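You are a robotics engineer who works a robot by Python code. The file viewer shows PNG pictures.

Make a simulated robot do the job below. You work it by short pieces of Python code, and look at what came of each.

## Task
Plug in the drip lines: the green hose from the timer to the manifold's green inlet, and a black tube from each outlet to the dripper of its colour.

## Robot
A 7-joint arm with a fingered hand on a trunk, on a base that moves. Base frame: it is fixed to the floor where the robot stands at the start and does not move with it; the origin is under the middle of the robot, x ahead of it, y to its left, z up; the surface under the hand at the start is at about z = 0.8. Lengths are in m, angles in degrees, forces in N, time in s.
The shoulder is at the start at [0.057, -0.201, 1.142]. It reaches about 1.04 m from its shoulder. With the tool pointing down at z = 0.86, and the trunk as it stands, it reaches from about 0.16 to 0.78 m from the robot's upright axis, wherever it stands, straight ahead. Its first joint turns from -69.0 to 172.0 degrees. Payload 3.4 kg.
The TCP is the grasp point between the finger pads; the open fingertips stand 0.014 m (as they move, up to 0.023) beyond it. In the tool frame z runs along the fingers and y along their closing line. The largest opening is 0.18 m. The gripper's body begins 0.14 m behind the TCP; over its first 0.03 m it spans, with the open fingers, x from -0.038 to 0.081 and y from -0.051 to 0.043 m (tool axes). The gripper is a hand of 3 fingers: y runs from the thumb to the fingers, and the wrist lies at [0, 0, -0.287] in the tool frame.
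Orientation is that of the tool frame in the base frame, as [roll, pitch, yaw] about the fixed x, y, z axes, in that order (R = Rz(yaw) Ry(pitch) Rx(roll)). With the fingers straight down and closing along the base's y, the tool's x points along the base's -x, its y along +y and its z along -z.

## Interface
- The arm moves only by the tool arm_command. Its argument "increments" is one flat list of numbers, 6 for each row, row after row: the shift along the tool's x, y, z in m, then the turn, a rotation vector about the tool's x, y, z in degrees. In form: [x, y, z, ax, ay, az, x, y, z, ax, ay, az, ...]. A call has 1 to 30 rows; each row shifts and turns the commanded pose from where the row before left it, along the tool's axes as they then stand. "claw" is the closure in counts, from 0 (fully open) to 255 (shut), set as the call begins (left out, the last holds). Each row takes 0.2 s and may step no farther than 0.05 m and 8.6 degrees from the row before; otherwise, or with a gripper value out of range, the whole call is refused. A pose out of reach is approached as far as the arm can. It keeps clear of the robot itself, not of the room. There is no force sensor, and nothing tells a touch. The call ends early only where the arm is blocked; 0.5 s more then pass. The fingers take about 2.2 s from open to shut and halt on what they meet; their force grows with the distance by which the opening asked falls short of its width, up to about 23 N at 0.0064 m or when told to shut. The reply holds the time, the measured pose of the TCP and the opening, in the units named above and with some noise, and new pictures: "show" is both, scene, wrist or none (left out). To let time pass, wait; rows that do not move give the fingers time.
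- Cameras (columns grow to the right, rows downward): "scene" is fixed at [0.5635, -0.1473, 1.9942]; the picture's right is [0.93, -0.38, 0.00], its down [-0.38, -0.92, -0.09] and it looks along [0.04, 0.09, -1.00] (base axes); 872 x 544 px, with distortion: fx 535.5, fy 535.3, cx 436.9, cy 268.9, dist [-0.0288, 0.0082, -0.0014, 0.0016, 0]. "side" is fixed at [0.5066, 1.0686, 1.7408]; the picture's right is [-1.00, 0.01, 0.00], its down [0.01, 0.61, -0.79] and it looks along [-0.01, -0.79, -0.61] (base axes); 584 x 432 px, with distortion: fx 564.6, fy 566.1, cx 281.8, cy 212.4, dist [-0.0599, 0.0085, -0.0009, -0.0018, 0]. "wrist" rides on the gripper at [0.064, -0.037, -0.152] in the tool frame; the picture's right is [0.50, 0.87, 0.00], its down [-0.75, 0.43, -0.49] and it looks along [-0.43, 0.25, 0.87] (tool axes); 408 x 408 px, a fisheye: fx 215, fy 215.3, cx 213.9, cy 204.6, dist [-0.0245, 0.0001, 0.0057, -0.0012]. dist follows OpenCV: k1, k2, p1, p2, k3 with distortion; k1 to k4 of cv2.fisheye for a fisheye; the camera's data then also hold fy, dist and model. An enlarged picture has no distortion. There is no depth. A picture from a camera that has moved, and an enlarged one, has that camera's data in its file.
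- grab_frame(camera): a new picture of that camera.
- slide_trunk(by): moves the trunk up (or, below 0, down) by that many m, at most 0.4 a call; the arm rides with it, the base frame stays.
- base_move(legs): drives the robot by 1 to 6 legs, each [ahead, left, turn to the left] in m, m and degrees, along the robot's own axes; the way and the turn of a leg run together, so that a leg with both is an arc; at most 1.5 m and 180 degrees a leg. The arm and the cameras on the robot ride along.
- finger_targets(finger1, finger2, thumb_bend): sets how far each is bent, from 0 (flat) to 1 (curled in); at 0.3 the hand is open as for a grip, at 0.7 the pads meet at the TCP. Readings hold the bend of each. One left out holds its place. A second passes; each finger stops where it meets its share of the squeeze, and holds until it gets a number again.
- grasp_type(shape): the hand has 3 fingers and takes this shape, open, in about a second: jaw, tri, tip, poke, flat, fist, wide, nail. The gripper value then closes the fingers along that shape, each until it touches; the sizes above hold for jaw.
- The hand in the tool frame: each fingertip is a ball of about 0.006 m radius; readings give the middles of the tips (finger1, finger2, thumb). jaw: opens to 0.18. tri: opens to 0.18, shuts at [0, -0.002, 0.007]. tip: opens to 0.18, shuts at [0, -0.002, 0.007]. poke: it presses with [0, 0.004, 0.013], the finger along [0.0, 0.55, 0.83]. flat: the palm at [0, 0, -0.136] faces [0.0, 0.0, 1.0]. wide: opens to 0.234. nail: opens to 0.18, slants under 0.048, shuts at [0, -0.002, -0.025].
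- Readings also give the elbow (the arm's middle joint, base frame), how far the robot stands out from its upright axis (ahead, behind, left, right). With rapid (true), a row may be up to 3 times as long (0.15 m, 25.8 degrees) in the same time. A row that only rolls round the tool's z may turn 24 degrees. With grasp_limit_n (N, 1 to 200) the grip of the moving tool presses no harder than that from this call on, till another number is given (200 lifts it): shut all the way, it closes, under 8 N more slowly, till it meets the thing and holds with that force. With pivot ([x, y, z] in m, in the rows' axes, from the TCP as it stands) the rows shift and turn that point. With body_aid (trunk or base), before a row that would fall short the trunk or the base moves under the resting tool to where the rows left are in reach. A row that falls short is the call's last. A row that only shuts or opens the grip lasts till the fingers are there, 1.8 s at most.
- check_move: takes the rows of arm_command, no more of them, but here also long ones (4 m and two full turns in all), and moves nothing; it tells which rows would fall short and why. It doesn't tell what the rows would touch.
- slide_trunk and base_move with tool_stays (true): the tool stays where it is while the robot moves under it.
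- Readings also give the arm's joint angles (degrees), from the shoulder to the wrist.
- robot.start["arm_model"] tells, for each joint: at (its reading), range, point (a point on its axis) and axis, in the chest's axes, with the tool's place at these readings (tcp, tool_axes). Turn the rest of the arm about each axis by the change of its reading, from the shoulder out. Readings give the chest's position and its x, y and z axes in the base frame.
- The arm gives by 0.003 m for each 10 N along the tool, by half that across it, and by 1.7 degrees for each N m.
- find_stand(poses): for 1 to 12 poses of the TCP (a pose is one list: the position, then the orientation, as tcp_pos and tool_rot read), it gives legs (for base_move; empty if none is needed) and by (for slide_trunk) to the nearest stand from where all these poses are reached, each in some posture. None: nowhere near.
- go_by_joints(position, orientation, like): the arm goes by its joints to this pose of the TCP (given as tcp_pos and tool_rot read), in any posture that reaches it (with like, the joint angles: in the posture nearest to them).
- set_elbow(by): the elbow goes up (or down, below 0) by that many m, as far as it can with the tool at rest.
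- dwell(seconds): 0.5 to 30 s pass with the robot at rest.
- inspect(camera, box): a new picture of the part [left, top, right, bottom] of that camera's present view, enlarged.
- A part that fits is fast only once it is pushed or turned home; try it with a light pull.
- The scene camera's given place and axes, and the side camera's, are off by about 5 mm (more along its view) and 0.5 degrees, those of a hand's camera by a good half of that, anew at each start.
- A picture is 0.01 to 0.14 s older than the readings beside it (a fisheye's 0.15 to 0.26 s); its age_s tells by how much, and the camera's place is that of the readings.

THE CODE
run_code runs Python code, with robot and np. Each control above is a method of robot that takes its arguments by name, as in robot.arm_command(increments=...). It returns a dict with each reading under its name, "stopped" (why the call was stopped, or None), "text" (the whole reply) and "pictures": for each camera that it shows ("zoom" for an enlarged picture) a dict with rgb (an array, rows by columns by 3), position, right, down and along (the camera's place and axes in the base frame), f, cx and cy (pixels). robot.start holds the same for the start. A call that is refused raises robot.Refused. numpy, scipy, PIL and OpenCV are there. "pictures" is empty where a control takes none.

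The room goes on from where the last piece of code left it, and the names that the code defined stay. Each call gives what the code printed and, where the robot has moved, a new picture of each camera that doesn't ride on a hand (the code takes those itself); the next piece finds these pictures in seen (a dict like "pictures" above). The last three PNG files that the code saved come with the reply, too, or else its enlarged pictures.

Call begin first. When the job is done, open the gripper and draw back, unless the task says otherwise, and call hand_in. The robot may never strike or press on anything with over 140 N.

Request:
begin()

```text
The code runs in /workdir/runs/start0.
time: 0.0
tcp_pos: [0.3428, 0.2647, 1.1114]
tool_rot: [-180.0, -0.1, -179.9]
width: 0.1801
shape: jaw
bend: [0.3, 0.3, 0.3]
fingertips: [[0.0832, 0.0481, 0.007], [-0.0827, 0.0489, 0.0076], [0.0, -0.0963, 0.0068]]
joint angles: [112.1, -16.4, -60.7, 93.9, 107.3, -113.1, 27.6]
elbow: [0.4016, -0.0667, 1.251]
trunk travel left (down, up): [-0.25, 0.292]
robot x, y, heading: [0.0028, -0.0015, -0.1]
stands out: [0.478, 0.255, 0.322, 0.274]
chest position: [0.0412, 0.0002, 1.1441]
chest axes: [[0.9919, 0.0, -0.1269], [0.0, 1.0, 0.0003], [0.1269, -0.0003, 0.9919]]
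at 0 s; pictures: scene, side
```

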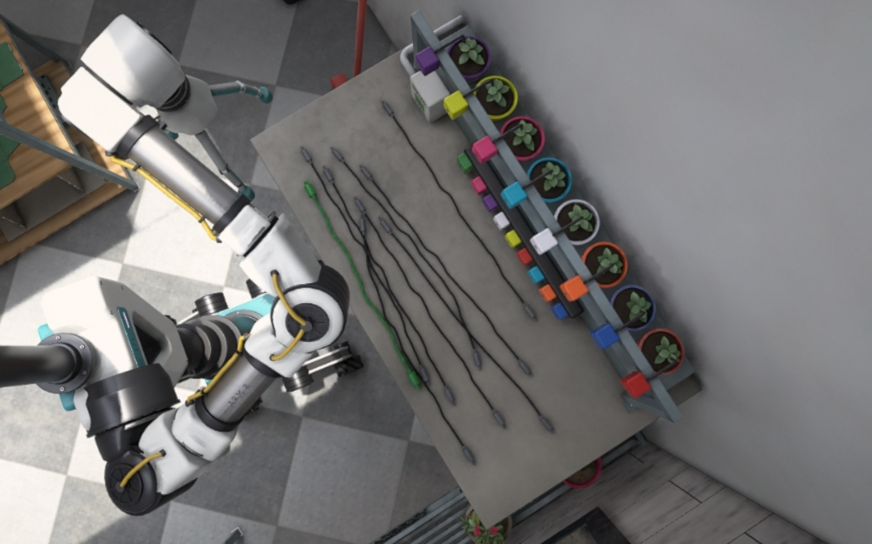

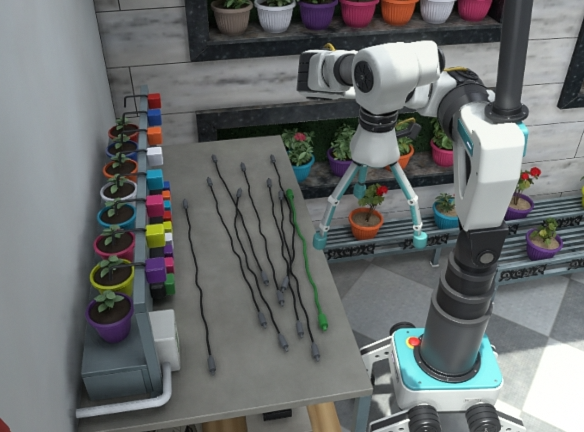

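```python
import numpy as np, cv2, json
from PIL import Image
print({k:(v if k!='pictures' else None) for k,v in robot.start.items() if k not in('text',)})
for k,p in robot.start['pictures'].items(): print(k,{a:b for a,b in p.items() if a!='rgb'})
r=robot.inspect(camera='scene',box=[390,20,610,240]); Image.fromarray(r['pictures']['zoom']['rgb']).save('a.png'); print({a:(b if a!='rgb' else b.shape) for a,b in r['pictures']['zoom'].items()})
r=robot.inspect(camera='scene',box=[480,200,700,420]); Image.fromarray(r['pictures']['zoom']['rgb']).save('b.png')
r=robot.inspect(camera='side',box=[70,190,270,420]); Image.fromarray(r['pictures']['zoom']['rgb']).save('c.png')
```

```text
{'stopped': None, 'time': 0.0, 'tcp_pos': [0.3428, 0.2647, 1.1114], 'tool_rot': [-180.0, -0.1, -179.9], 'width': 0.1801, 'shape': 'jaw', 'bend': [0.3, 0.3, 0.3], 'fingertips': [[0.0832, 0.0481, 0.007], [-0.0827, 0.0489, 0.0076], [0.0, -0.0963, 0.0068]], 'joint angles': [112.1, -16.4, -60.7, 93.9, 107.3, -113.1, 27.6], 'elbow': [0.4016, -0.0667, 1.251], 'trunk travel left (down, up)': [-0.25, 0.292], 'robot x, y, heading': [0.0028, -0.0015, -0.1], 'stands out': [0.478, 0.255, 0.322, 0.274], 'chest position': [0.0412, 0.0002, 1.1441], 'chest axes': [[0.9919, 0.0, -0.1269], [0.0, 1.0, 0.0003], [0.1269, -0.0003, 0.9919]], 'pictures': None, 'arm_model': {'at': [112.14, -16.4, -60.71, 93.87, 107.32, -113.07, 27.56], 'range': [[-66.0, 170.0], [-23.0, 147.0], [-147.0, 147.0], [2.0, 144.0], [-164.0, 164.0], [-115.0, 115.0], [-172.0, 172.0]], 'point': [[0.0161, -0.1257, 0.0003], [0.0161, -0.2006, 0.0003], [0.1186, -0.168, 0.0424], [0.3443, -0.065, 0.152], [0.3181, 0.0385, 0.2024], [0.2623, 0.2663, 0.2905], [0.2694, 0.2663, 0.2359]], 'axis': [[0.0, -1.0, 0.0003], [0.3799, -0.0003, -0.925], [0.8874, 0.2824, 0.3644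], [-0.2036, -0.469, 0.8594], [-0.4725, 0.8159, 0.3333], [0.8792, 0.4625, 0.1144], [0.1292, -0.0004, -0.9916]], 'slides': [False, False, False, False, False, False, False], 'tcp': [0.2995, 0.2662, 0.0057], 'tool_axes': [[-0.9916, 0.0002, -0.1292], [0.0003, 1.0, -0.0004], [0.1292, -0.0004, -0.9916]]}}
scene {'position': array([ 0.5635, -0.1473,  1.9942]), 'right': array([ 0.9256, -0.3784,  0.    ]), 'down': array([-0.3767, -0.9215, -0.0944]), 'along': array([ 0.0357,  0.0874, -0.9955]), 'f': 535.5, 'cx': 436.9, 'cy': 268.9, 'fy': 535.3, 'dist': array([-0.0288,  0.0082, -0.0014,  0.0016,  0.    ]), 'model': 'radial', 'age_s': 0.052}
wrist {'position': array([0.2786, 0.2288, 1.2605]), 'right': array([-0.4997,  0.8662,  0.001 ]), 'down': array([0.7542, 0.4346, 0.4922]), 'along': array([ 0.426 ,  0.2467, -0.8704]), 'f': 215.0, 'cx': 213.9, 'cy': 204.6, 'fy': 215.3, 'dist': array([-0.0245,  0.0001,  0.0057, -0.0012]), 'model': 'fisheye', 'age_s': 0.203}
side {'position': array([0.5066, 1.0686, 1.7408]), 'right': array([-0.9999,  0.0107,  0.    ]), 'down': array([ 0.0065,  0.6076, -0.7942]), 'along': array([-0.0085, -0.7942, -0.6076]), 'f': 564.6, 'cx': 281.8, 'cy': 212.4, 'fy': 566.1, 'dist': array([-0.0599,  0.0085, -0.0009, -0.0018,  0.    ]), 'model': 'radial', 'age_s': 0.04}
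{'position': array([ 0.5635, -0.1473,  1.9942]), 'right': array([ 0.9256, -0.3784,  0.    ]), 'down': array([-0.3767, -0.9215, -0.0944]), 'along': array([ 0.0357,  0.0874, -0.9955]), 'f': 1318.5, 'cx': 280.1, 'cy': 616.1, 'age_s': 0.052, 'rgb': (545, 872, 3)}
at 0 s; pictures: a.png, b.png, c.png
```

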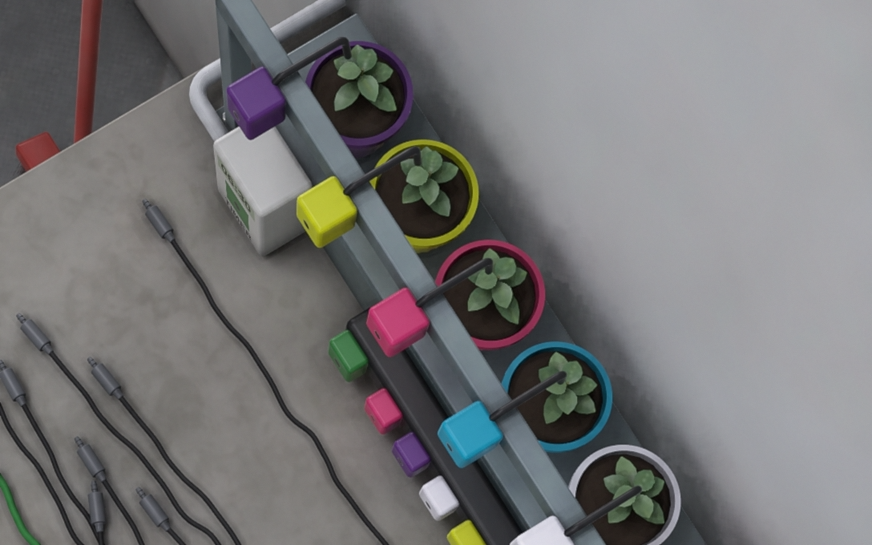

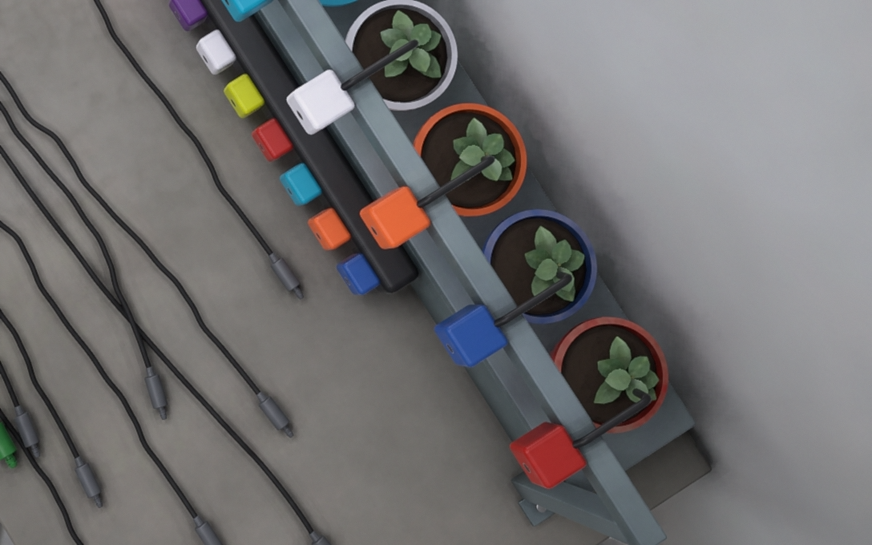

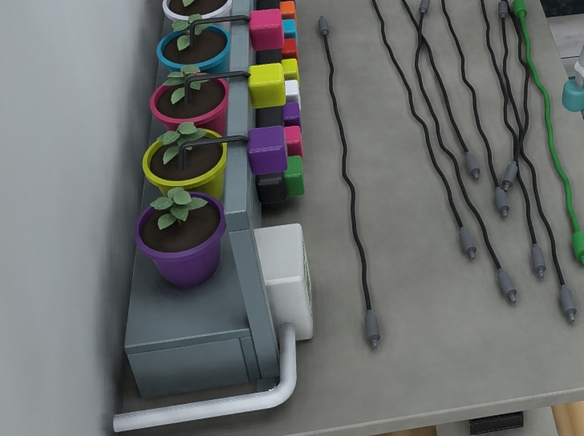

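```python
import time
def zoom(cam,box,name):
    r=robot.inspect(camera=cam,box=box); p=r['pictures']['zoom']; Image.fromarray(p['rgb']).save(name); return p
za=zoom('scene',[280,130,440,260],'a.png')
zb=zoom('scene',[370,330,590,475],'b.png')
zc=zoom('side',[180,130,350,380],'c.png')
```

```text
at 0 s; pictures: a.png, b.png, c.png
```

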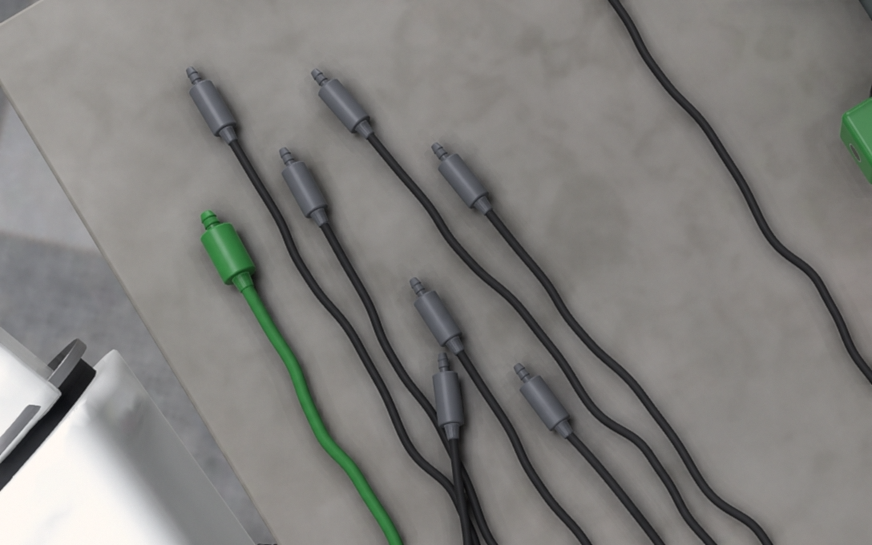

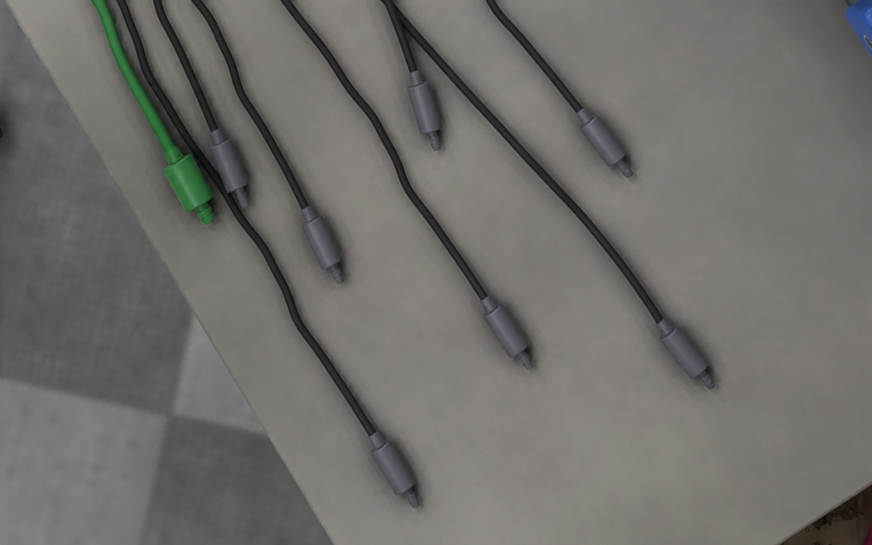

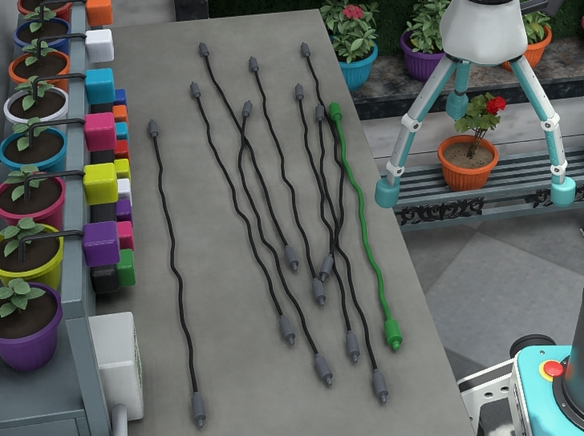

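```python
lib = r'''
import numpy as np, cv2, time
from PIL import Image, ImageDraw
from scipy.spatial.transform import Rotation as Rot
np.set_printoptions(precision=4,suppress=True,linewidth=160)
def camR(p):
    M=np.array([p['right'],p['down'],p['along']],float)
    u,s,vt=np.linalg.svd(M); return u@vt
def Kof(p): return np.array([[p['f'],0,p['cx']],[0,p.get('fy',p['f']),p['cy']],[0,0,1.]])
def ray(p,uv):
    uv=np.array(uv,float).reshape(-1,1,2); K=Kof(p)
    if p.get('model')=='fisheye': n=cv2.fisheye.undistortPoints(uv,K,np.array(p['dist'],float))
    elif 'dist' in p and p['dist'] is not None: n=cv2.undistortPoints(uv,K,np.array(p['dist'],float))
    else: n=(uv-[K[0,2],K[1,2]])/[K[0,0],K[1,1]]
    n=n.reshape(-1,2); d=np.c_[n,np.ones(len(n))]@camR(p); d/=np.linalg.norm(d,axis=1)[:,None]
    return d[0] if len(d)==1 else d
def proj(p,X):
    X=np.array(X,float).reshape(-1,3); c=(X-p['position'])@camR(p).T; K=Kof(p)
    if p.get('model')=='fisheye':
        r=np.hypot(c[:,0],c[:,1]); th=np.arctan2(r,c[:,2]); k=p['dist']
        td=th*(1+k[0]*th**2+k[1]*th**4+k[2]*th**6+k[3]*th**8)
        n=c[:,:2]*(td/np.maximum(r,1e-12))[:,None]; uv=n*[K[0,0],K[1,1]]+[K[0,2],K[1,2]]
    elif 'dist' in p and p['dist'] is not None:
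        uv=cv2.projectPoints(c.reshape(-1,1,3),np.zeros(3),np.zeros(3),K,np.array(p['dist'],float))[0].reshape(-1,2)
    else: uv=c[:,:2]/c[:,2:]*[K[0,0],K[1,1]]+[K[0,2],K[1,2]]
    return uv[0] if len(uv)==1 else uv
def onplane(p,uv,z,ax=2):
    d=ray(p,uv); o=np.array(p['position'])
    t=(z-o[ax])/d[...,ax]
    return o+d*(t[...,None] if d.ndim>1 else t)
def tri(obs):
    A=np.zeros((3,3));b=np.zeros(3);L=[]
    for p,uv in obs:
        d=ray(p,uv);o=np.array(p['position']);M=np.eye(3)-np.outer(d,d);A+=M;b+=M@o;L.append((M,o))
    X=np.linalg.solve(A,b)
    return X,np.array([np.linalg.norm(M@(X-o)) for M,o in L])
def RM(rpy): return Rot.from_euler('xyz',rpy,degrees=True).as_matrix()
def RPY(R): return Rot.from_matrix(R).as_euler('xyz',degrees=True)
def unit(v): v=np.array(v,float); return v/np.linalg.norm(v)
def save(p,name,s=1):
    im=Image.fromarray(p['rgb'] if isinstance(p,dict) else p)
    if s!=1: im=im.resize((int(im.width*s),int(im.height*s)),Image.BICUBIC)
    im.save(name)
'''
open('lib1.py','w').write(lib); exec(lib)
for n,a,c in [('g1',(208,212),(397,350)),('b1',(191,68),(384,402)),('b2',(316,69),(330,385)),('b3',(284,149),(356,361)),('b4',(436,144),(292,345))]:
    print(n,tri([(za,a),(zc,c)]))
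S=robot.start['pictures']['scene']; D=robot.start['pictures']['side']
print('corner',tri([(S,(250,139)),(D,(371,390))]), tri([(S,(485,528)),(D,(282,135))]))
for n,a,c in [('purple',(428,58),(155,264)),('yellow',(456,102),(155,229)),('red',(638,382),(154,96))]:
    print(n,tri([(S,a),(D,c)]))
zd=zoom('side',[290,120,440,260],'a.png')
w=robot.grab_frame(camera='wrist')['pictures']['wrist']; save(w,'b.png',2)
```

```text
g1 (array([0.4045, 0.2592, 0.7987]), array([0.0004, 0.0004]))
b1 (array([0.4251, 0.338 , 0.799 ]), array([0.0001, 0.0001]))
b2 (array([0.4882, 0.3118, 0.7982]), array([0.0003, 0.0003]))
b3 (array([0.4557, 0.2762, 0.7989]), array([0.0003, 0.0003]))
b4 (array([0.5341, 0.2481, 0.7968]), array([0., 0.]))
corner (array([0.3208, 0.4037, 0.7895]), array([0.002, 0.002])) (array([ 0.4882, -0.6064,  0.7881]), array([0.0003, 0.0003]))
purple (array([0.7305, 0.3074, 1.0421]), array([0.0008, 0.0008]))
yellow (array([0.7463, 0.2084, 1.0438]), array([0.0004, 0.0004]))
red (array([ 0.8488, -0.3826,  1.0426]), array([0.0001, 0.0001]))
at 0 s; pictures: a.png, b.png
```

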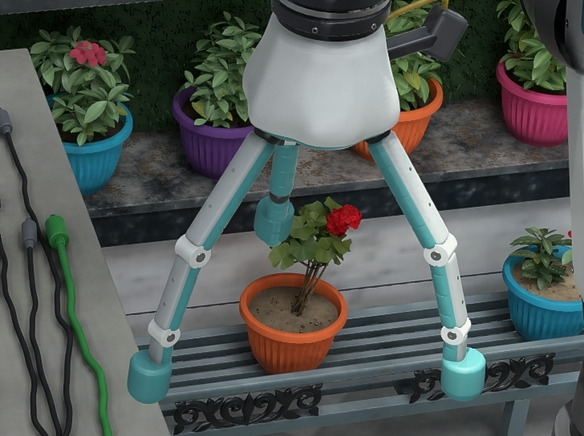

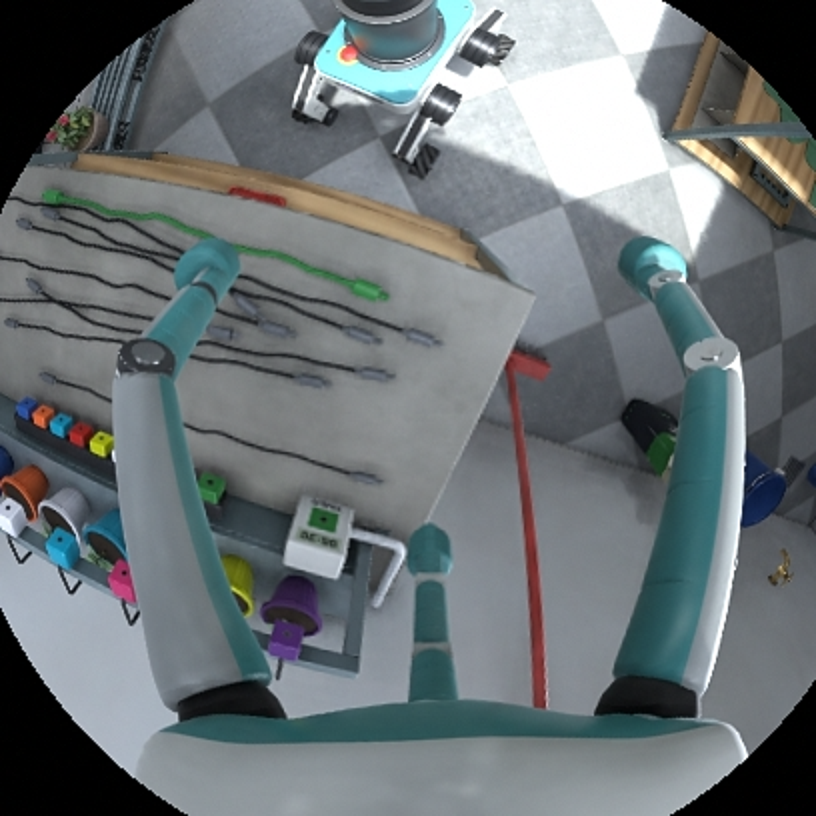

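```python
def show(r,keys=('time','tcp_pos','tool_rot','width','bend','fingertips','stopped')): print({k:r.get(k) for k in keys})
ims=[];ims2=[]
for c in [128,190,220,255]:
    r=robot.arm_command(increments=[0]*6,claw=c); r=robot.dwell(seconds=0.5); print(c); show(r)
    ims.append(robot.inspect(camera='side',box=[320,140,440,260])['pictures']['zoom']['rgb'])
    ims2.append(robot.grab_frame(camera='wrist')['pictures']['wrist']['rgb'])
def grid(ims,n=2):
    ims=list(ims)
    while len(ims)%n: ims.append(np.zeros_like(ims[0]))
    return np.vstack([np.hstack(ims[i:i+n]) for i in range(0,len(ims),n)])
save(grid(ims),'a.png'); save(grid(ims2),'b.png',1.4)
```

```text
128
{'time': 3.0, 'tcp_pos': [0.3419, 0.265, 1.11], 'tool_rot': [-180.0, -0.1, -179.9], 'width': 0.0894, 'bend': [0.5, 0.5, 0.5], 'fingertips': [[0.0452, 0.0257, 0.0069], [-0.0458, 0.0246, 0.0071], [0.0, -0.0516, 0.0078]], 'stopped': None}
190
{'time': 5.1, 'tcp_pos': [0.3419, 0.265, 1.1099], 'tool_rot': [-180.0, -0.1, -179.9], 'width': 0.0447, 'bend': [0.6, 0.6, 0.6], 'fingertips': [[0.0253, 0.0156, 0.0063], [-0.0249, 0.0151, 0.0066], [0.0003, -0.0285, 0.0071]], 'stopped': None}
220
{'time': 7.1, 'tcp_pos': [0.3419, 0.265, 1.1099], 'tool_rot': [-180.0, -0.1, -179.9], 'width': 0.0254, 'bend': [0.65, 0.65, 0.64], 'fingertips': [[0.0158, 0.0093, 0.0071], [-0.0159, 0.0095, 0.0067], [0.0001, -0.0186, 0.007]], 'stopped': None}
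255
{'time': 9.2, 'tcp_pos': [0.3419, 0.265, 1.1099], 'tool_rot': [-180.0, -0.1, -179.9], 'width': 0.0, 'bend': [0.7, 0.7, 0.72], 'fingertips': [[0.0036, 0.0026, 0.0068], [-0.0037, 0.0034, 0.0072], [-0.0006, -0.0021, 0.0064]], 'stopped': None}
at 9 s; pictures: scene, side, a.png, b.png
```

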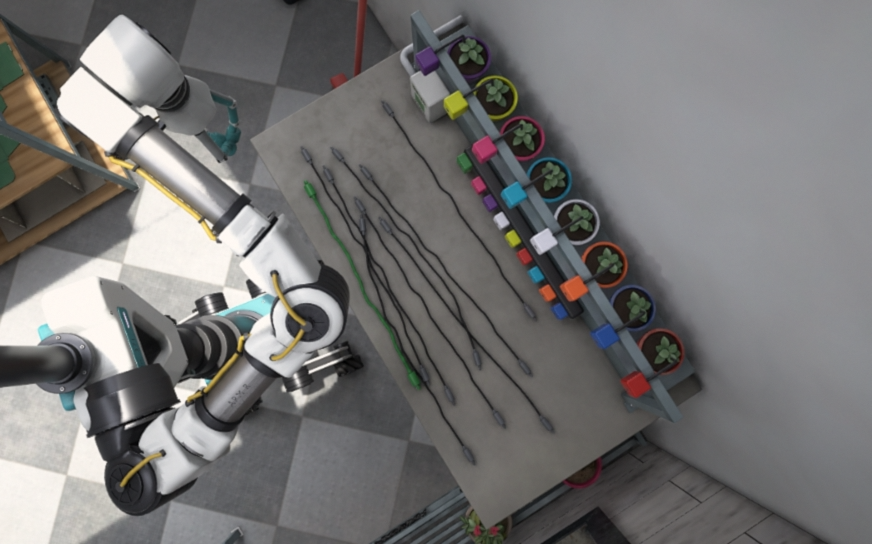

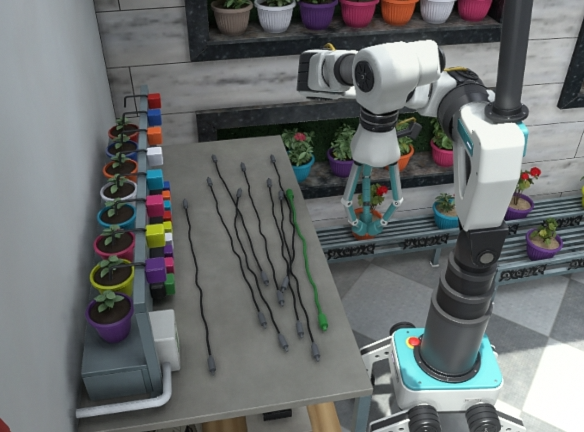

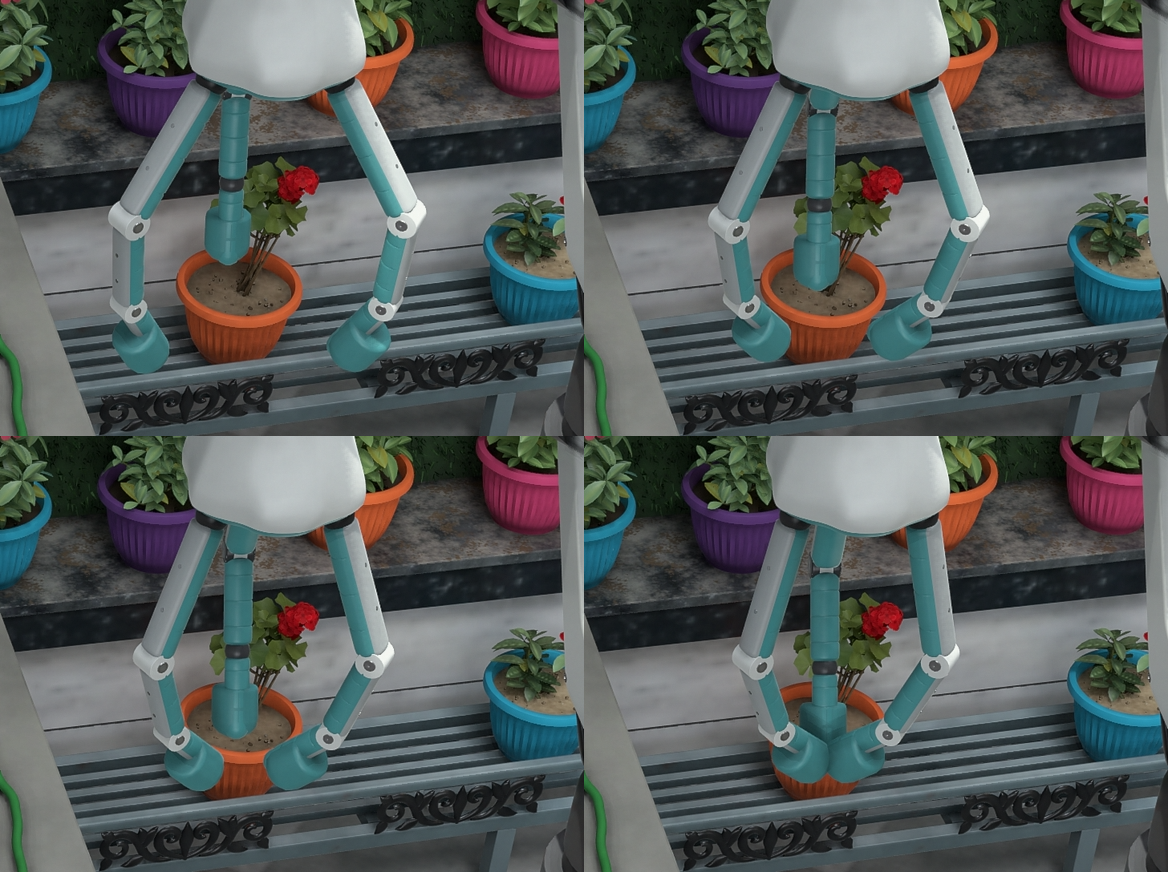

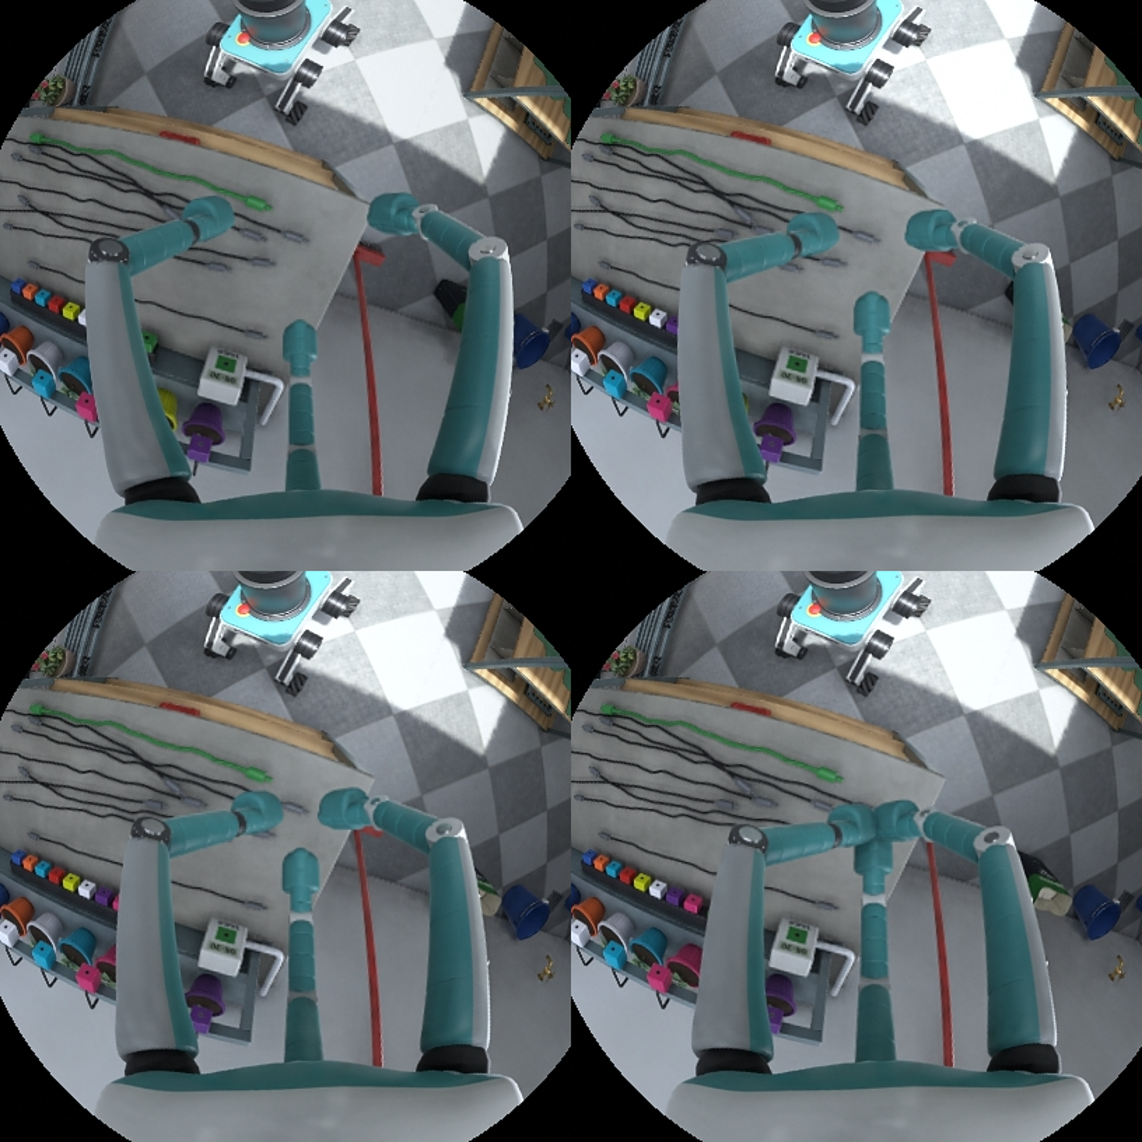

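```python
ims=[];ims2=[]
for sh in ['jaw','tip','nail']:
    r=robot.grasp_type(shape=sh); show(r)
    for c in [210,235]:
        r=robot.arm_command(increments=[0]*6,claw=c); r=robot.dwell(seconds=0.5); print(sh,c); show(r)
        ims.append(robot.inspect(camera='side',box=[325,180,423,252])['pictures']['zoom']['rgb'])
        ims2.append(robot.inspect(camera='wrist',box=[154,130,274,250])['pictures']['zoom']['rgb'])
save(grid(ims),'a.png'); save(grid(ims2),'b.png',1.2)
```

```text
{'time': 10.1, 'tcp_pos': [0.3419, 0.265, 1.1099], 'tool_rot': [-180.0, -0.1, -179.9], 'width': 0.1802, 'bend': [0.32, 0.32, 0.29], 'fingertips': [[0.0786, 0.0461, 0.0094], [-0.0793, 0.0461, 0.0097], [-0.0001, -0.0949, 0.0078]], 'stopped': None}
jaw 210
{'time': 13.6, 'tcp_pos': [0.3419, 0.265, 1.1099], 'tool_rot': [-180.0, -0.1, -179.9], 'width': 0.0311, 'bend': [0.63, 0.63, 0.63], 'fingertips': [[0.0191, 0.0107, 0.0072], [-0.0196, 0.011, 0.0074], [0.0004, -0.0218, 0.0069]], 'stopped': None}
jaw 235
{'time': 15.2, 'tcp_pos': [0.3419, 0.265, 1.1099], 'tool_rot': [-180.0, -0.1, -179.9], 'width': 0.0141, 'bend': [0.67, 0.67, 0.67], 'fingertips': [[0.0116, 0.0063, 0.0067], [-0.0122, 0.0074, 0.008], [-0.0001, -0.0128, 0.0072]], 'stopped': None}
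{'time': 16.1, 'tcp_pos': [0.3419, 0.265, 1.11], 'tool_rot': [-180.0, -0.1, -179.9], 'width': 0.1797, 'bend': [0.31, 0.3, 0.3], 'fingertips': [[0.0817, 0.0482, 0.0085], [-0.0818, 0.0476, 0.0086], [0.0004, -0.0962, 0.0087]], 'stopped': None}
tip 210
{'time': 19.5, 'tcp_pos': [0.3419, 0.265, 1.1099], 'tool_rot': [-180.0, -0.1, -179.9], 'width': 0.0312, 'bend': [0.63, 0.63, 0.63], 'fingertips': [[0.0193, 0.0106, 0.0069], [-0.0198, 0.0109, 0.0065], [-0.0005, -0.0215, 0.0065]], 'stopped': None}
tip 235
{'time': 21.2, 'tcp_pos': [0.3419, 0.265, 1.1099], 'tool_rot': [-180.0, -0.1, -179.9], 'width': 0.0136, 'bend': [0.67, 0.67, 0.67], 'fingertips': [[0.0114, 0.0075, 0.0071], [-0.011, 0.0056, 0.0068], [-0.0006, -0.0136, 0.0075]], 'stopped': None}
{'time': 22.1, 'tcp_pos': [0.3419, 0.265, 1.11], 'tool_rot': [-180.0, -0.1, -179.9], 'width': 0.1779, 'bend': [0.3, 0.31, 0.31], 'fingertips': [[0.0832, 0.0478, 0.0069], [-0.0815, 0.048, 0.0065], [0.0002, -0.0955, 0.0075]], 'stopped': None}
nail 210
{'time': 25.3, 'tcp_pos': [0.3419, 0.265, 1.1099], 'tool_rot': [-180.0, -0.1, -179.9], 'width': 0.0318, 'bend': [0.69, 0.68, 0.48], 'fingertips': [[0.0185, 0.0108, -0.0251], [-0.0194, 0.0111, -0.0253], [0.0004, -0.0219, -0.0247]], 'stopped': None}
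nail 235
{'time': 27.1, 'tcp_pos': [0.3419, 0.265, 1.1099], 'tool_rot': [-180.0, -0.1, -179.9], 'width': 0.0147, 'bend': [0.72, 0.72, 0.48], 'fingertips': [[0.0108, 0.0071, -0.0246], [-0.012, 0.0072, -0.0251], [0.0002, -0.0132, -0.0245]], 'stopped': None}
at 27 s; pictures: scene, side, a.png, b.png
```

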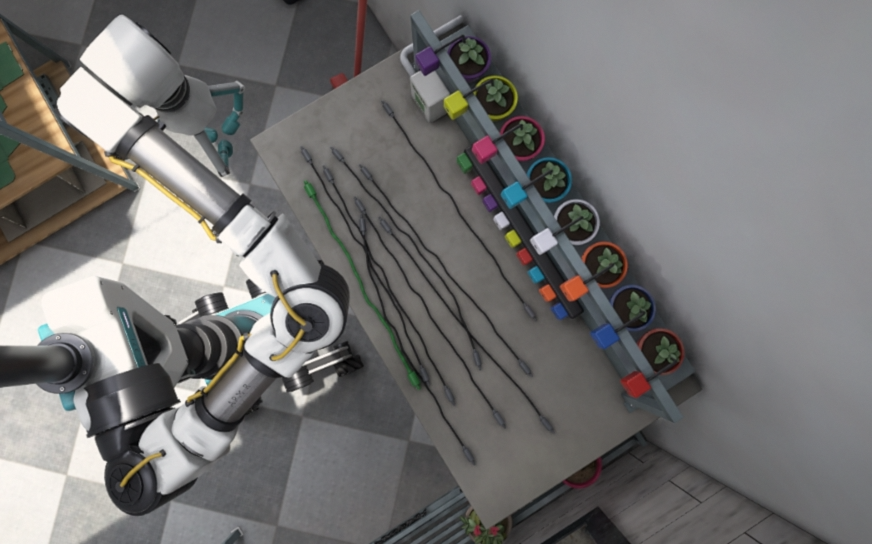

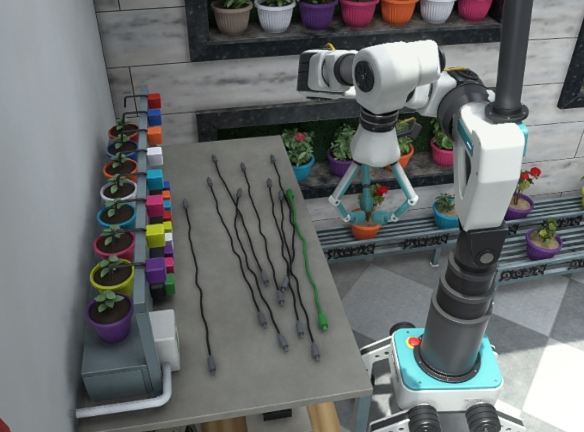

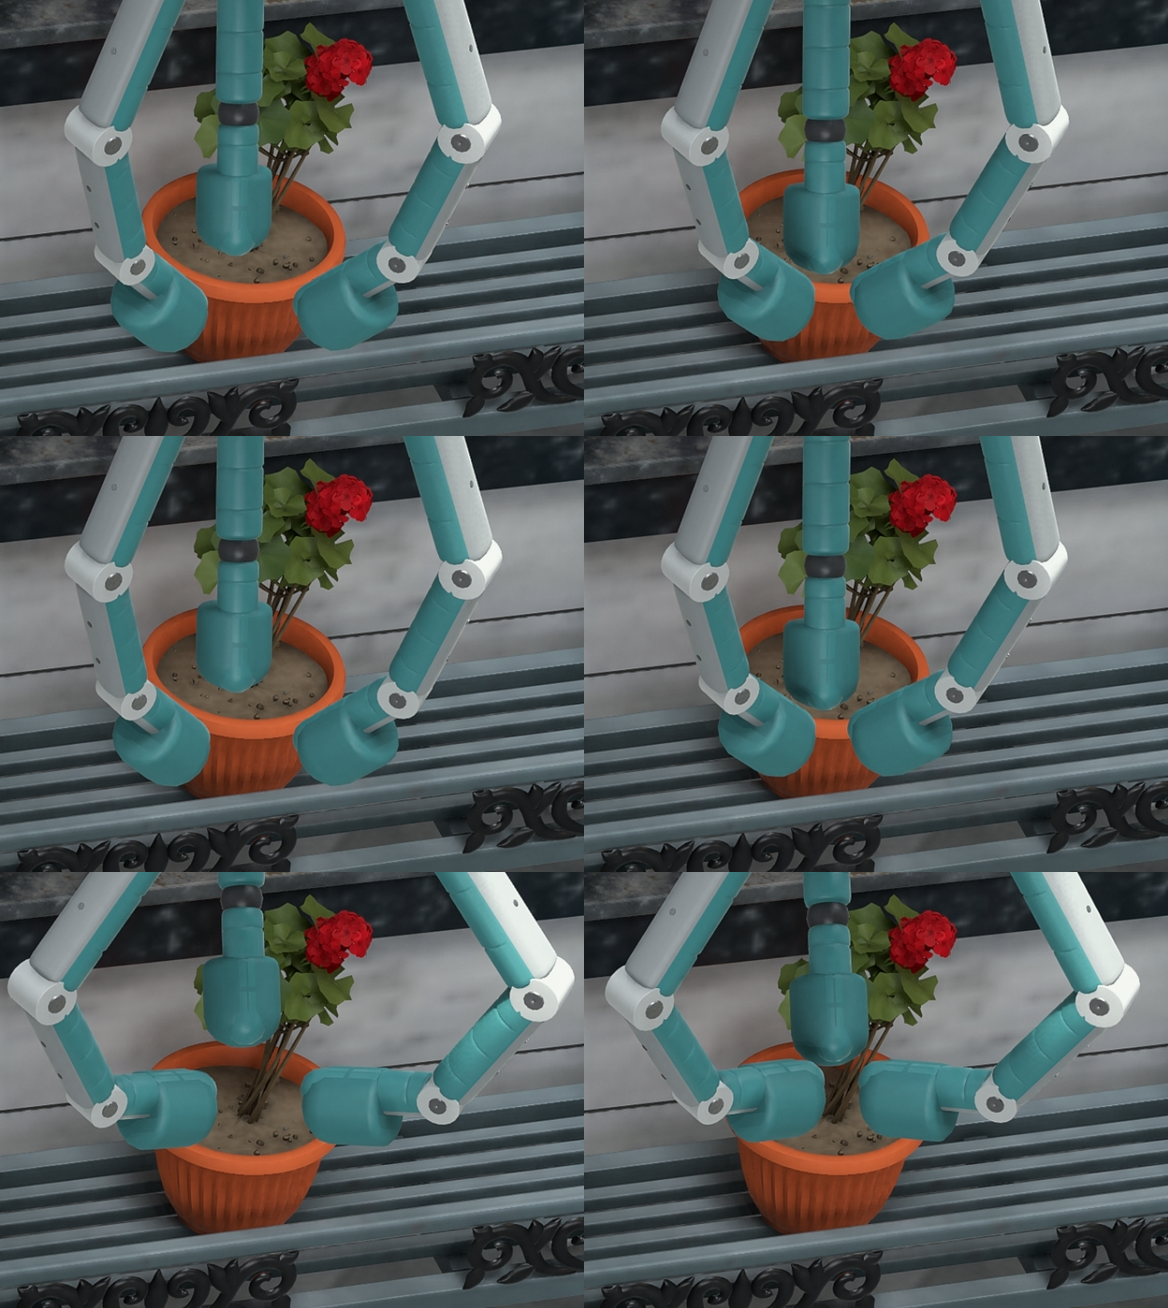

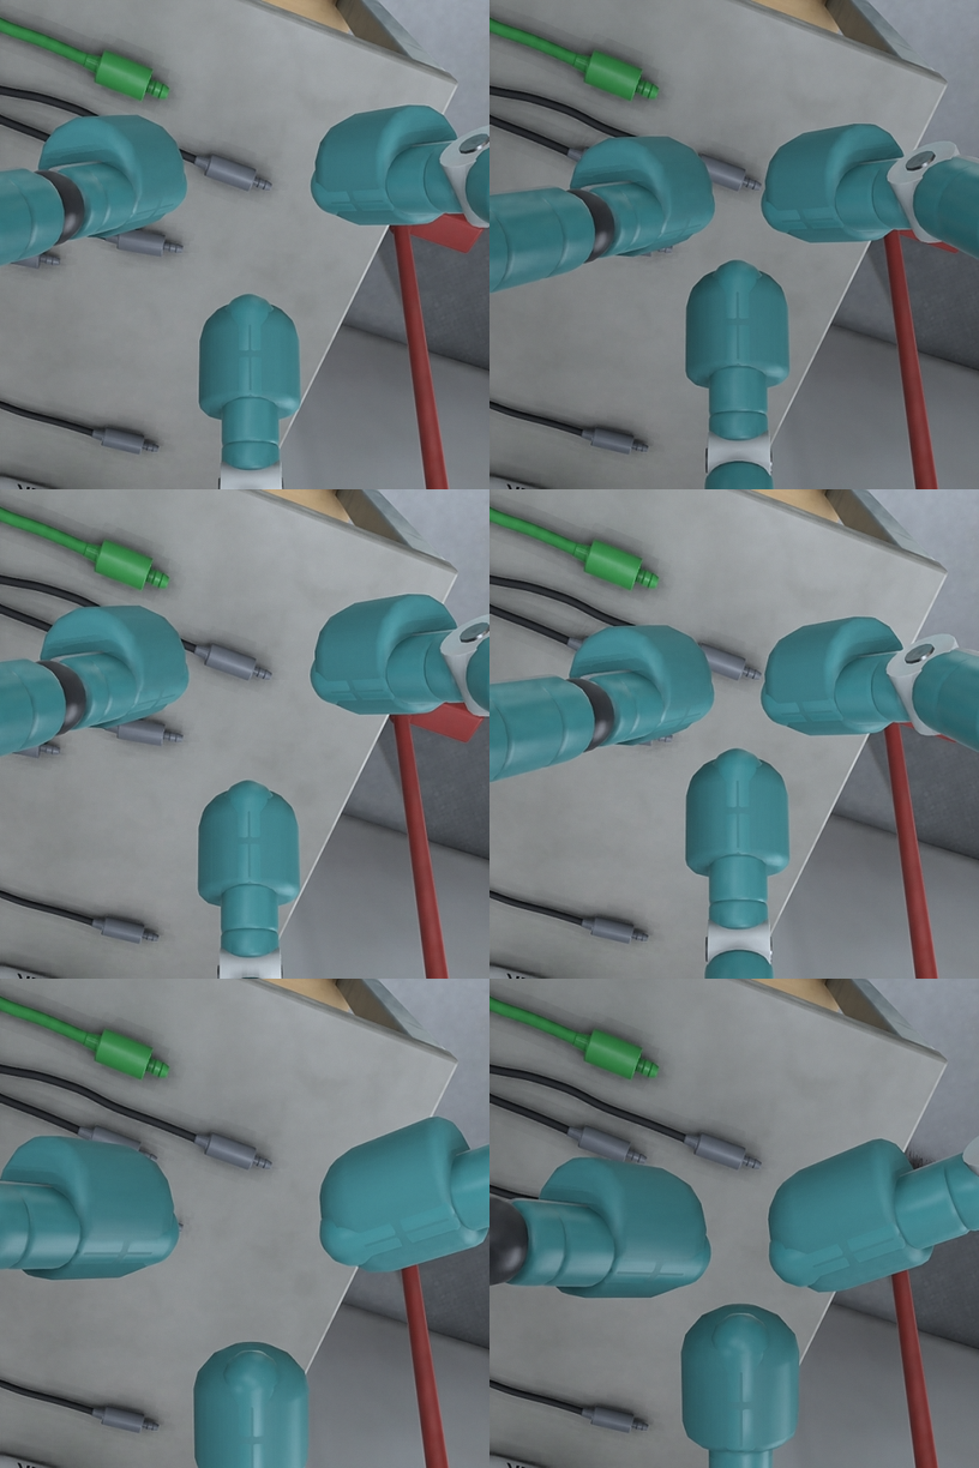

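```python
lib2 = r'''
ST={}
def upd(r):
    for k in ('time','tcp_pos','tool_rot','width','bend','fingertips','joint angles','elbow','chest position','chest axes','robot x, y, heading','trunk travel left (down, up)','shape','stands out'):
        if k in r: ST[k]=r[k]
    ST['stopped']=r.get('stopped'); ST['text']=r.get('text')
    return r
def cur(): return np.array(ST['tcp_pos'],float),RM(ST['tool_rot'])
def st(keys=('time','tcp_pos','tool_rot','width','fingertips','joint angles','stopped')): print({k:ST.get(k) for k in keys})
def rows_to(p0,R0,p1,R1,step=0.04,astep=7.5,ease=False):
    rv=Rot.from_matrix(R0.T@R1).as_rotvec()
    n=int(max(1,np.ceil(np.linalg.norm(p1-p0)/step-1e-9),np.ceil(np.degrees(np.linalg.norm(rv))/astep-1e-9)))
    out=[];pp,Rp=p0,R0
    for i in range(1,n+1):
        s=i/n; p=p0+(p1-p0)*s; R=R0@Rot.from_rotvec(rv*s).as_matrix()
        out.append(list(Rp.T@(p-pp))+list(np.degrees(Rot.from_matrix(Rp.T@R).as_rotvec()))); pp,Rp=p,R
    return out
def send(rows,**kw):
    r=None
    for i in range(0,len(rows),30):
        r=upd(robot.arm_command(increments=[round(float(x),6) for row in rows[i:i+30] for x in row],**kw))
        if r.get('stopped'): print('STOPPED',r['stopped']); break
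    return r
def path_rows(wps,step=0.04,astep=7.5):
    p,R=cur(); rows=[]
    for q,Q in wps:
        q=p if q is None else np.array(q,float); Q=R if Q is None else Q
        rows+=rows_to(p,R,q,Q,step,astep); p,R=q,Q
    return rows,p,R
def err_to(p1,R1):
    p,R=cur(); return np.linalg.norm(p-p1),np.degrees(np.linalg.norm(Rot.from_matrix(R.T@R1).as_rotvec()))
def gop(wps,step=0.04,astep=7.5,fix=0,**kw):
    rows,p1,R1=path_rows(wps,step,astep)
    r=send(rows,**kw)
    for i in range(fix):
        e=err_to(p1,R1)
        if r.get('stopped') or (e[0]<0.0003 and e[1]<0.25): break
        p,R=cur(); r=send(rows_to(p,R,p1,R1,step,astep))
    e=err_to(p1,R1)
    if e[0]>0.003 or e[1]>1.5: print('OFF by',np.round(e,4))
    return r
def go(p1=None,R1=None,**kw): return gop([(p1,R1)],**kw)
def rel(d,step=0.04,**kw):
    p,R=cur(); return send(rows_to(p,R,p+np.array(d,float),R,step),**kw)
def chk(wps):
    rows,_,_=path_rows(wps,step=9,astep=170)
    return robot.check_move(increments=[float(x) for row in rows for x in row])['text']
def claw(c,wait=0.5,**kw):
    r=upd(robot.arm_command(increments=[0]*6,claw=int(c),**kw))
    if wait: r=upd(robot.dwell(seconds=wait))
    return r
def dwell(s=0.5): return upd(robot.dwell(seconds=s))
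def frame(cam): return robot.grab_frame(camera=cam)['pictures'][cam]
def zoom(cam,box,name=None):
    p=robot.inspect(camera=cam,box=[int(round(b)) for b in box])['pictures']['zoom']
    if name: save(p,name)
    return p
def grid(ims,n=2):
    ims=[i['rgb'] if isinstance(i,dict) else i for i in ims]
    H=max(i.shape[0] for i in ims);W=max(i.shape[1] for i in ims)
    ims=[np.pad(i,((0,H-i.shape[0]),(0,W-i.shape[1]),(0,0))) for i in ims]
    while len(ims)%n: ims.append(np.zeros_like(ims[0]))
    return np.vstack([np.hstack(ims[i:i+n]) for i in range(0,len(ims),n)])
S0=robot.start['pictures']['scene']; D0=robot.start['pictures']['side']
def zoomat(cam,X,hw,name=None):
    if cam=='wrist':
        p=frame('wrist'); asp=1; W,H=408,408
    else:
        p=S0 if cam=='scene' else D0; H,W=p['rgb'].shape[:2]; asp=H/W
    u,v=proj(p,X); hh=hw*asp
    u=np.clip(u,hw,W-hw); v=np.clip(v,hh,H-hh)
    return zoom(cam,[u-hw,v-hh,u+hw,v+hh],name)
AM=robot.start['arm_model']
def fk_chest(q,pts=False):
    T=np.eye(4); P=[]
    for i in range(7):
        a=unit(AM['axis'][i]);pt=np.array(AM['point'][i]);P.append(T[:3,:3]@pt+T[:3,3])
        R=Rot.from_rotvec(a*np.radians(q[i]-AM['at'][i])).as_matrix()
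        M=np.eye(4);M[:3,:3]=R;M[:3,3]=pt-R@pt;T=T@M
    p=T[:3,:3]@np.array(AM['tcp'])+T[:3,3]; R=T[:3,:3]@np.array(AM['tool_axes']).T
    return (p,R,np.array(P)) if pts else (p,R)
def fk(q,cp=None,cR=None):
    cp=np.array(ST['chest position']) if cp is None else cp; cR=np.array(ST['chest axes']).T if cR is None else cR
    p,R,P=fk_chest(q,True); return cp+cR@p,cR@R,cp+P@cR.T
'''
open('lib2.py','w').write(lib2); exec(lib2)
r=dwell(); st(); print(fk(ST['joint angles']))
p,R=cur()
los=unit(p-D0['position']); z=unit(np.array([0,0,-1.])-los*(-los[2])); 
f1=np.cross(los,z); 
if f1[0]>0: f1=-f1
# tool x such that finger1 dir (0.866,0.5) = f1
t=np.cross(z,f1); x=0.866*f1-0.5*t; y=np.cross(z,x); Rp=np.c_[unit(x),unit(y),z]; print(RPY(Rp))
print(chk([(p,Rp)]))
```

```text
{'time': 27.6, 'tcp_pos': [0.3419, 0.265, 1.1099], 'tool_rot': [-180.0, -0.1, -179.9], 'width': 0.0147, 'fingertips': [[0.0108, 0.0071, -0.0246], [-0.012, 0.0072, -0.0251], [0.0002, -0.0132, -0.0245]], 'joint angles': [112.2, -16.4, -60.6, 94.0, 107.5, -113.1, 27.7], 'stopped': None}
(array([0.3376, 0.266 , 1.1125]), array([[-1.    , -0.001 ,  0.0016],
       [-0.001 ,  1.    , -0.0003],
       [-0.0016, -0.0004, -1.    ]]), array([[ 0.0572, -0.1255,  1.1423],
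       [ 0.0572, -0.2004,  1.1423],
       [ 0.1642, -0.1678,  1.1712],
       [ 0.4019, -0.0649,  1.2516],
       [ 0.3819,  0.0385,  1.3051],
       [ 0.337 ,  0.2661,  1.3997],
       [ 0.3371,  0.2661,  1.3446]]))
[ 146.334    17.748  -166.9907]
every row is in reach
fingertips at the last pose, as now bent (base frame): [[0.325, 0.254, 1.131], [0.347, 0.259, 1.138], [0.343, 0.241, 1.123]]
at 28 s; pictures: scene, side
```

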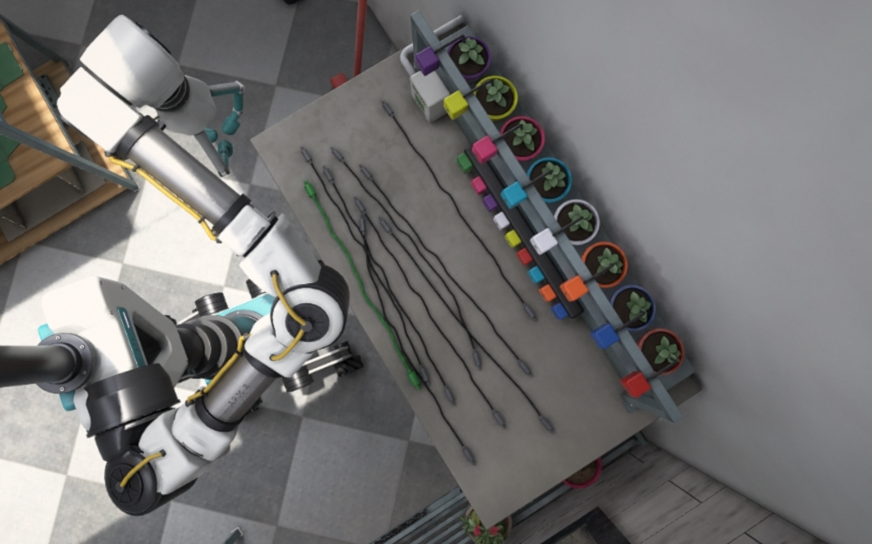

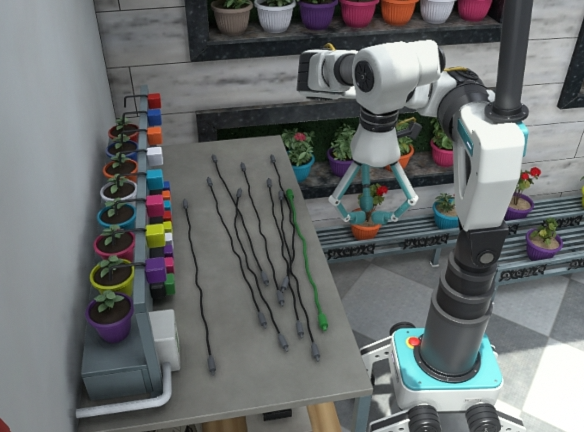

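```python
go(p+[0,0.05,0.02],Rp); st()
p,R=cur(); w=frame('wrist'); print(R.T@(w['position']-p), (camR(w)@R))
ims=[]
def prof(tag):
    p,R=cur(); z=zoomat('side',p+R@[0,0,-0.03],60); im=Image.fromarray(z['rgb']); d=ImageDraw.Draw(im)
    for t in ST['fingertips']:
        u,v=proj(z,p+R@t); rr=0.006*z['f']/np.linalg.norm(p-z['position']); d.ellipse([u-rr,v-rr,u+rr,v+rr],outline='yellow')
    a,b=proj(z,[p+R@[0,0,-0.08],p+R@[0,0,0.02]]); d.line([*a,*b],fill='red')
    a,b=proj(z,[p,p+R@[0.0866,0.05,0]]); d.line([*a,*b],fill='red')
    d.text((5,5),tag+str(ST['fingertips']),fill='white'); ims.append(np.array(im)); print(tag,z['f']/np.linalg.norm(p-z['position']))
prof('nail235'); claw(190); prof('nail190')
upd(robot.grasp_type(shape='jaw')); claw(190); prof('jaw190'); claw(235); prof('jaw235')
save(grid(ims),'a.png')
```

```text
{'time': 29.3, 'tcp_pos': [0.3391, 0.3149, 1.1307], 'tool_rot': [146.3, 17.9, -167.0], 'width': 0.0149, 'fingertips': [[0.0108, 0.0071, -0.0246], [-0.012, 0.0072, -0.0251], [0.0002, -0.0132, -0.0245]], 'joint angles': [105.1, -1.1, -63.5, 122.3, 83.3, -82.3, 17.7], 'stopped': None}
[ 0.0634 -0.0363 -0.1511] [[ 0.5008  0.8656 -0.0006]
 [-0.7535  0.4357 -0.4923]
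 [-0.4259  0.247   0.8704]]
nail235 2768.982795464243
nail190 2770.7383865859424
jaw190 2770.6905574559173
jaw235 2770.6905574559173
at 37 s; pictures: scene, side, a.png
```

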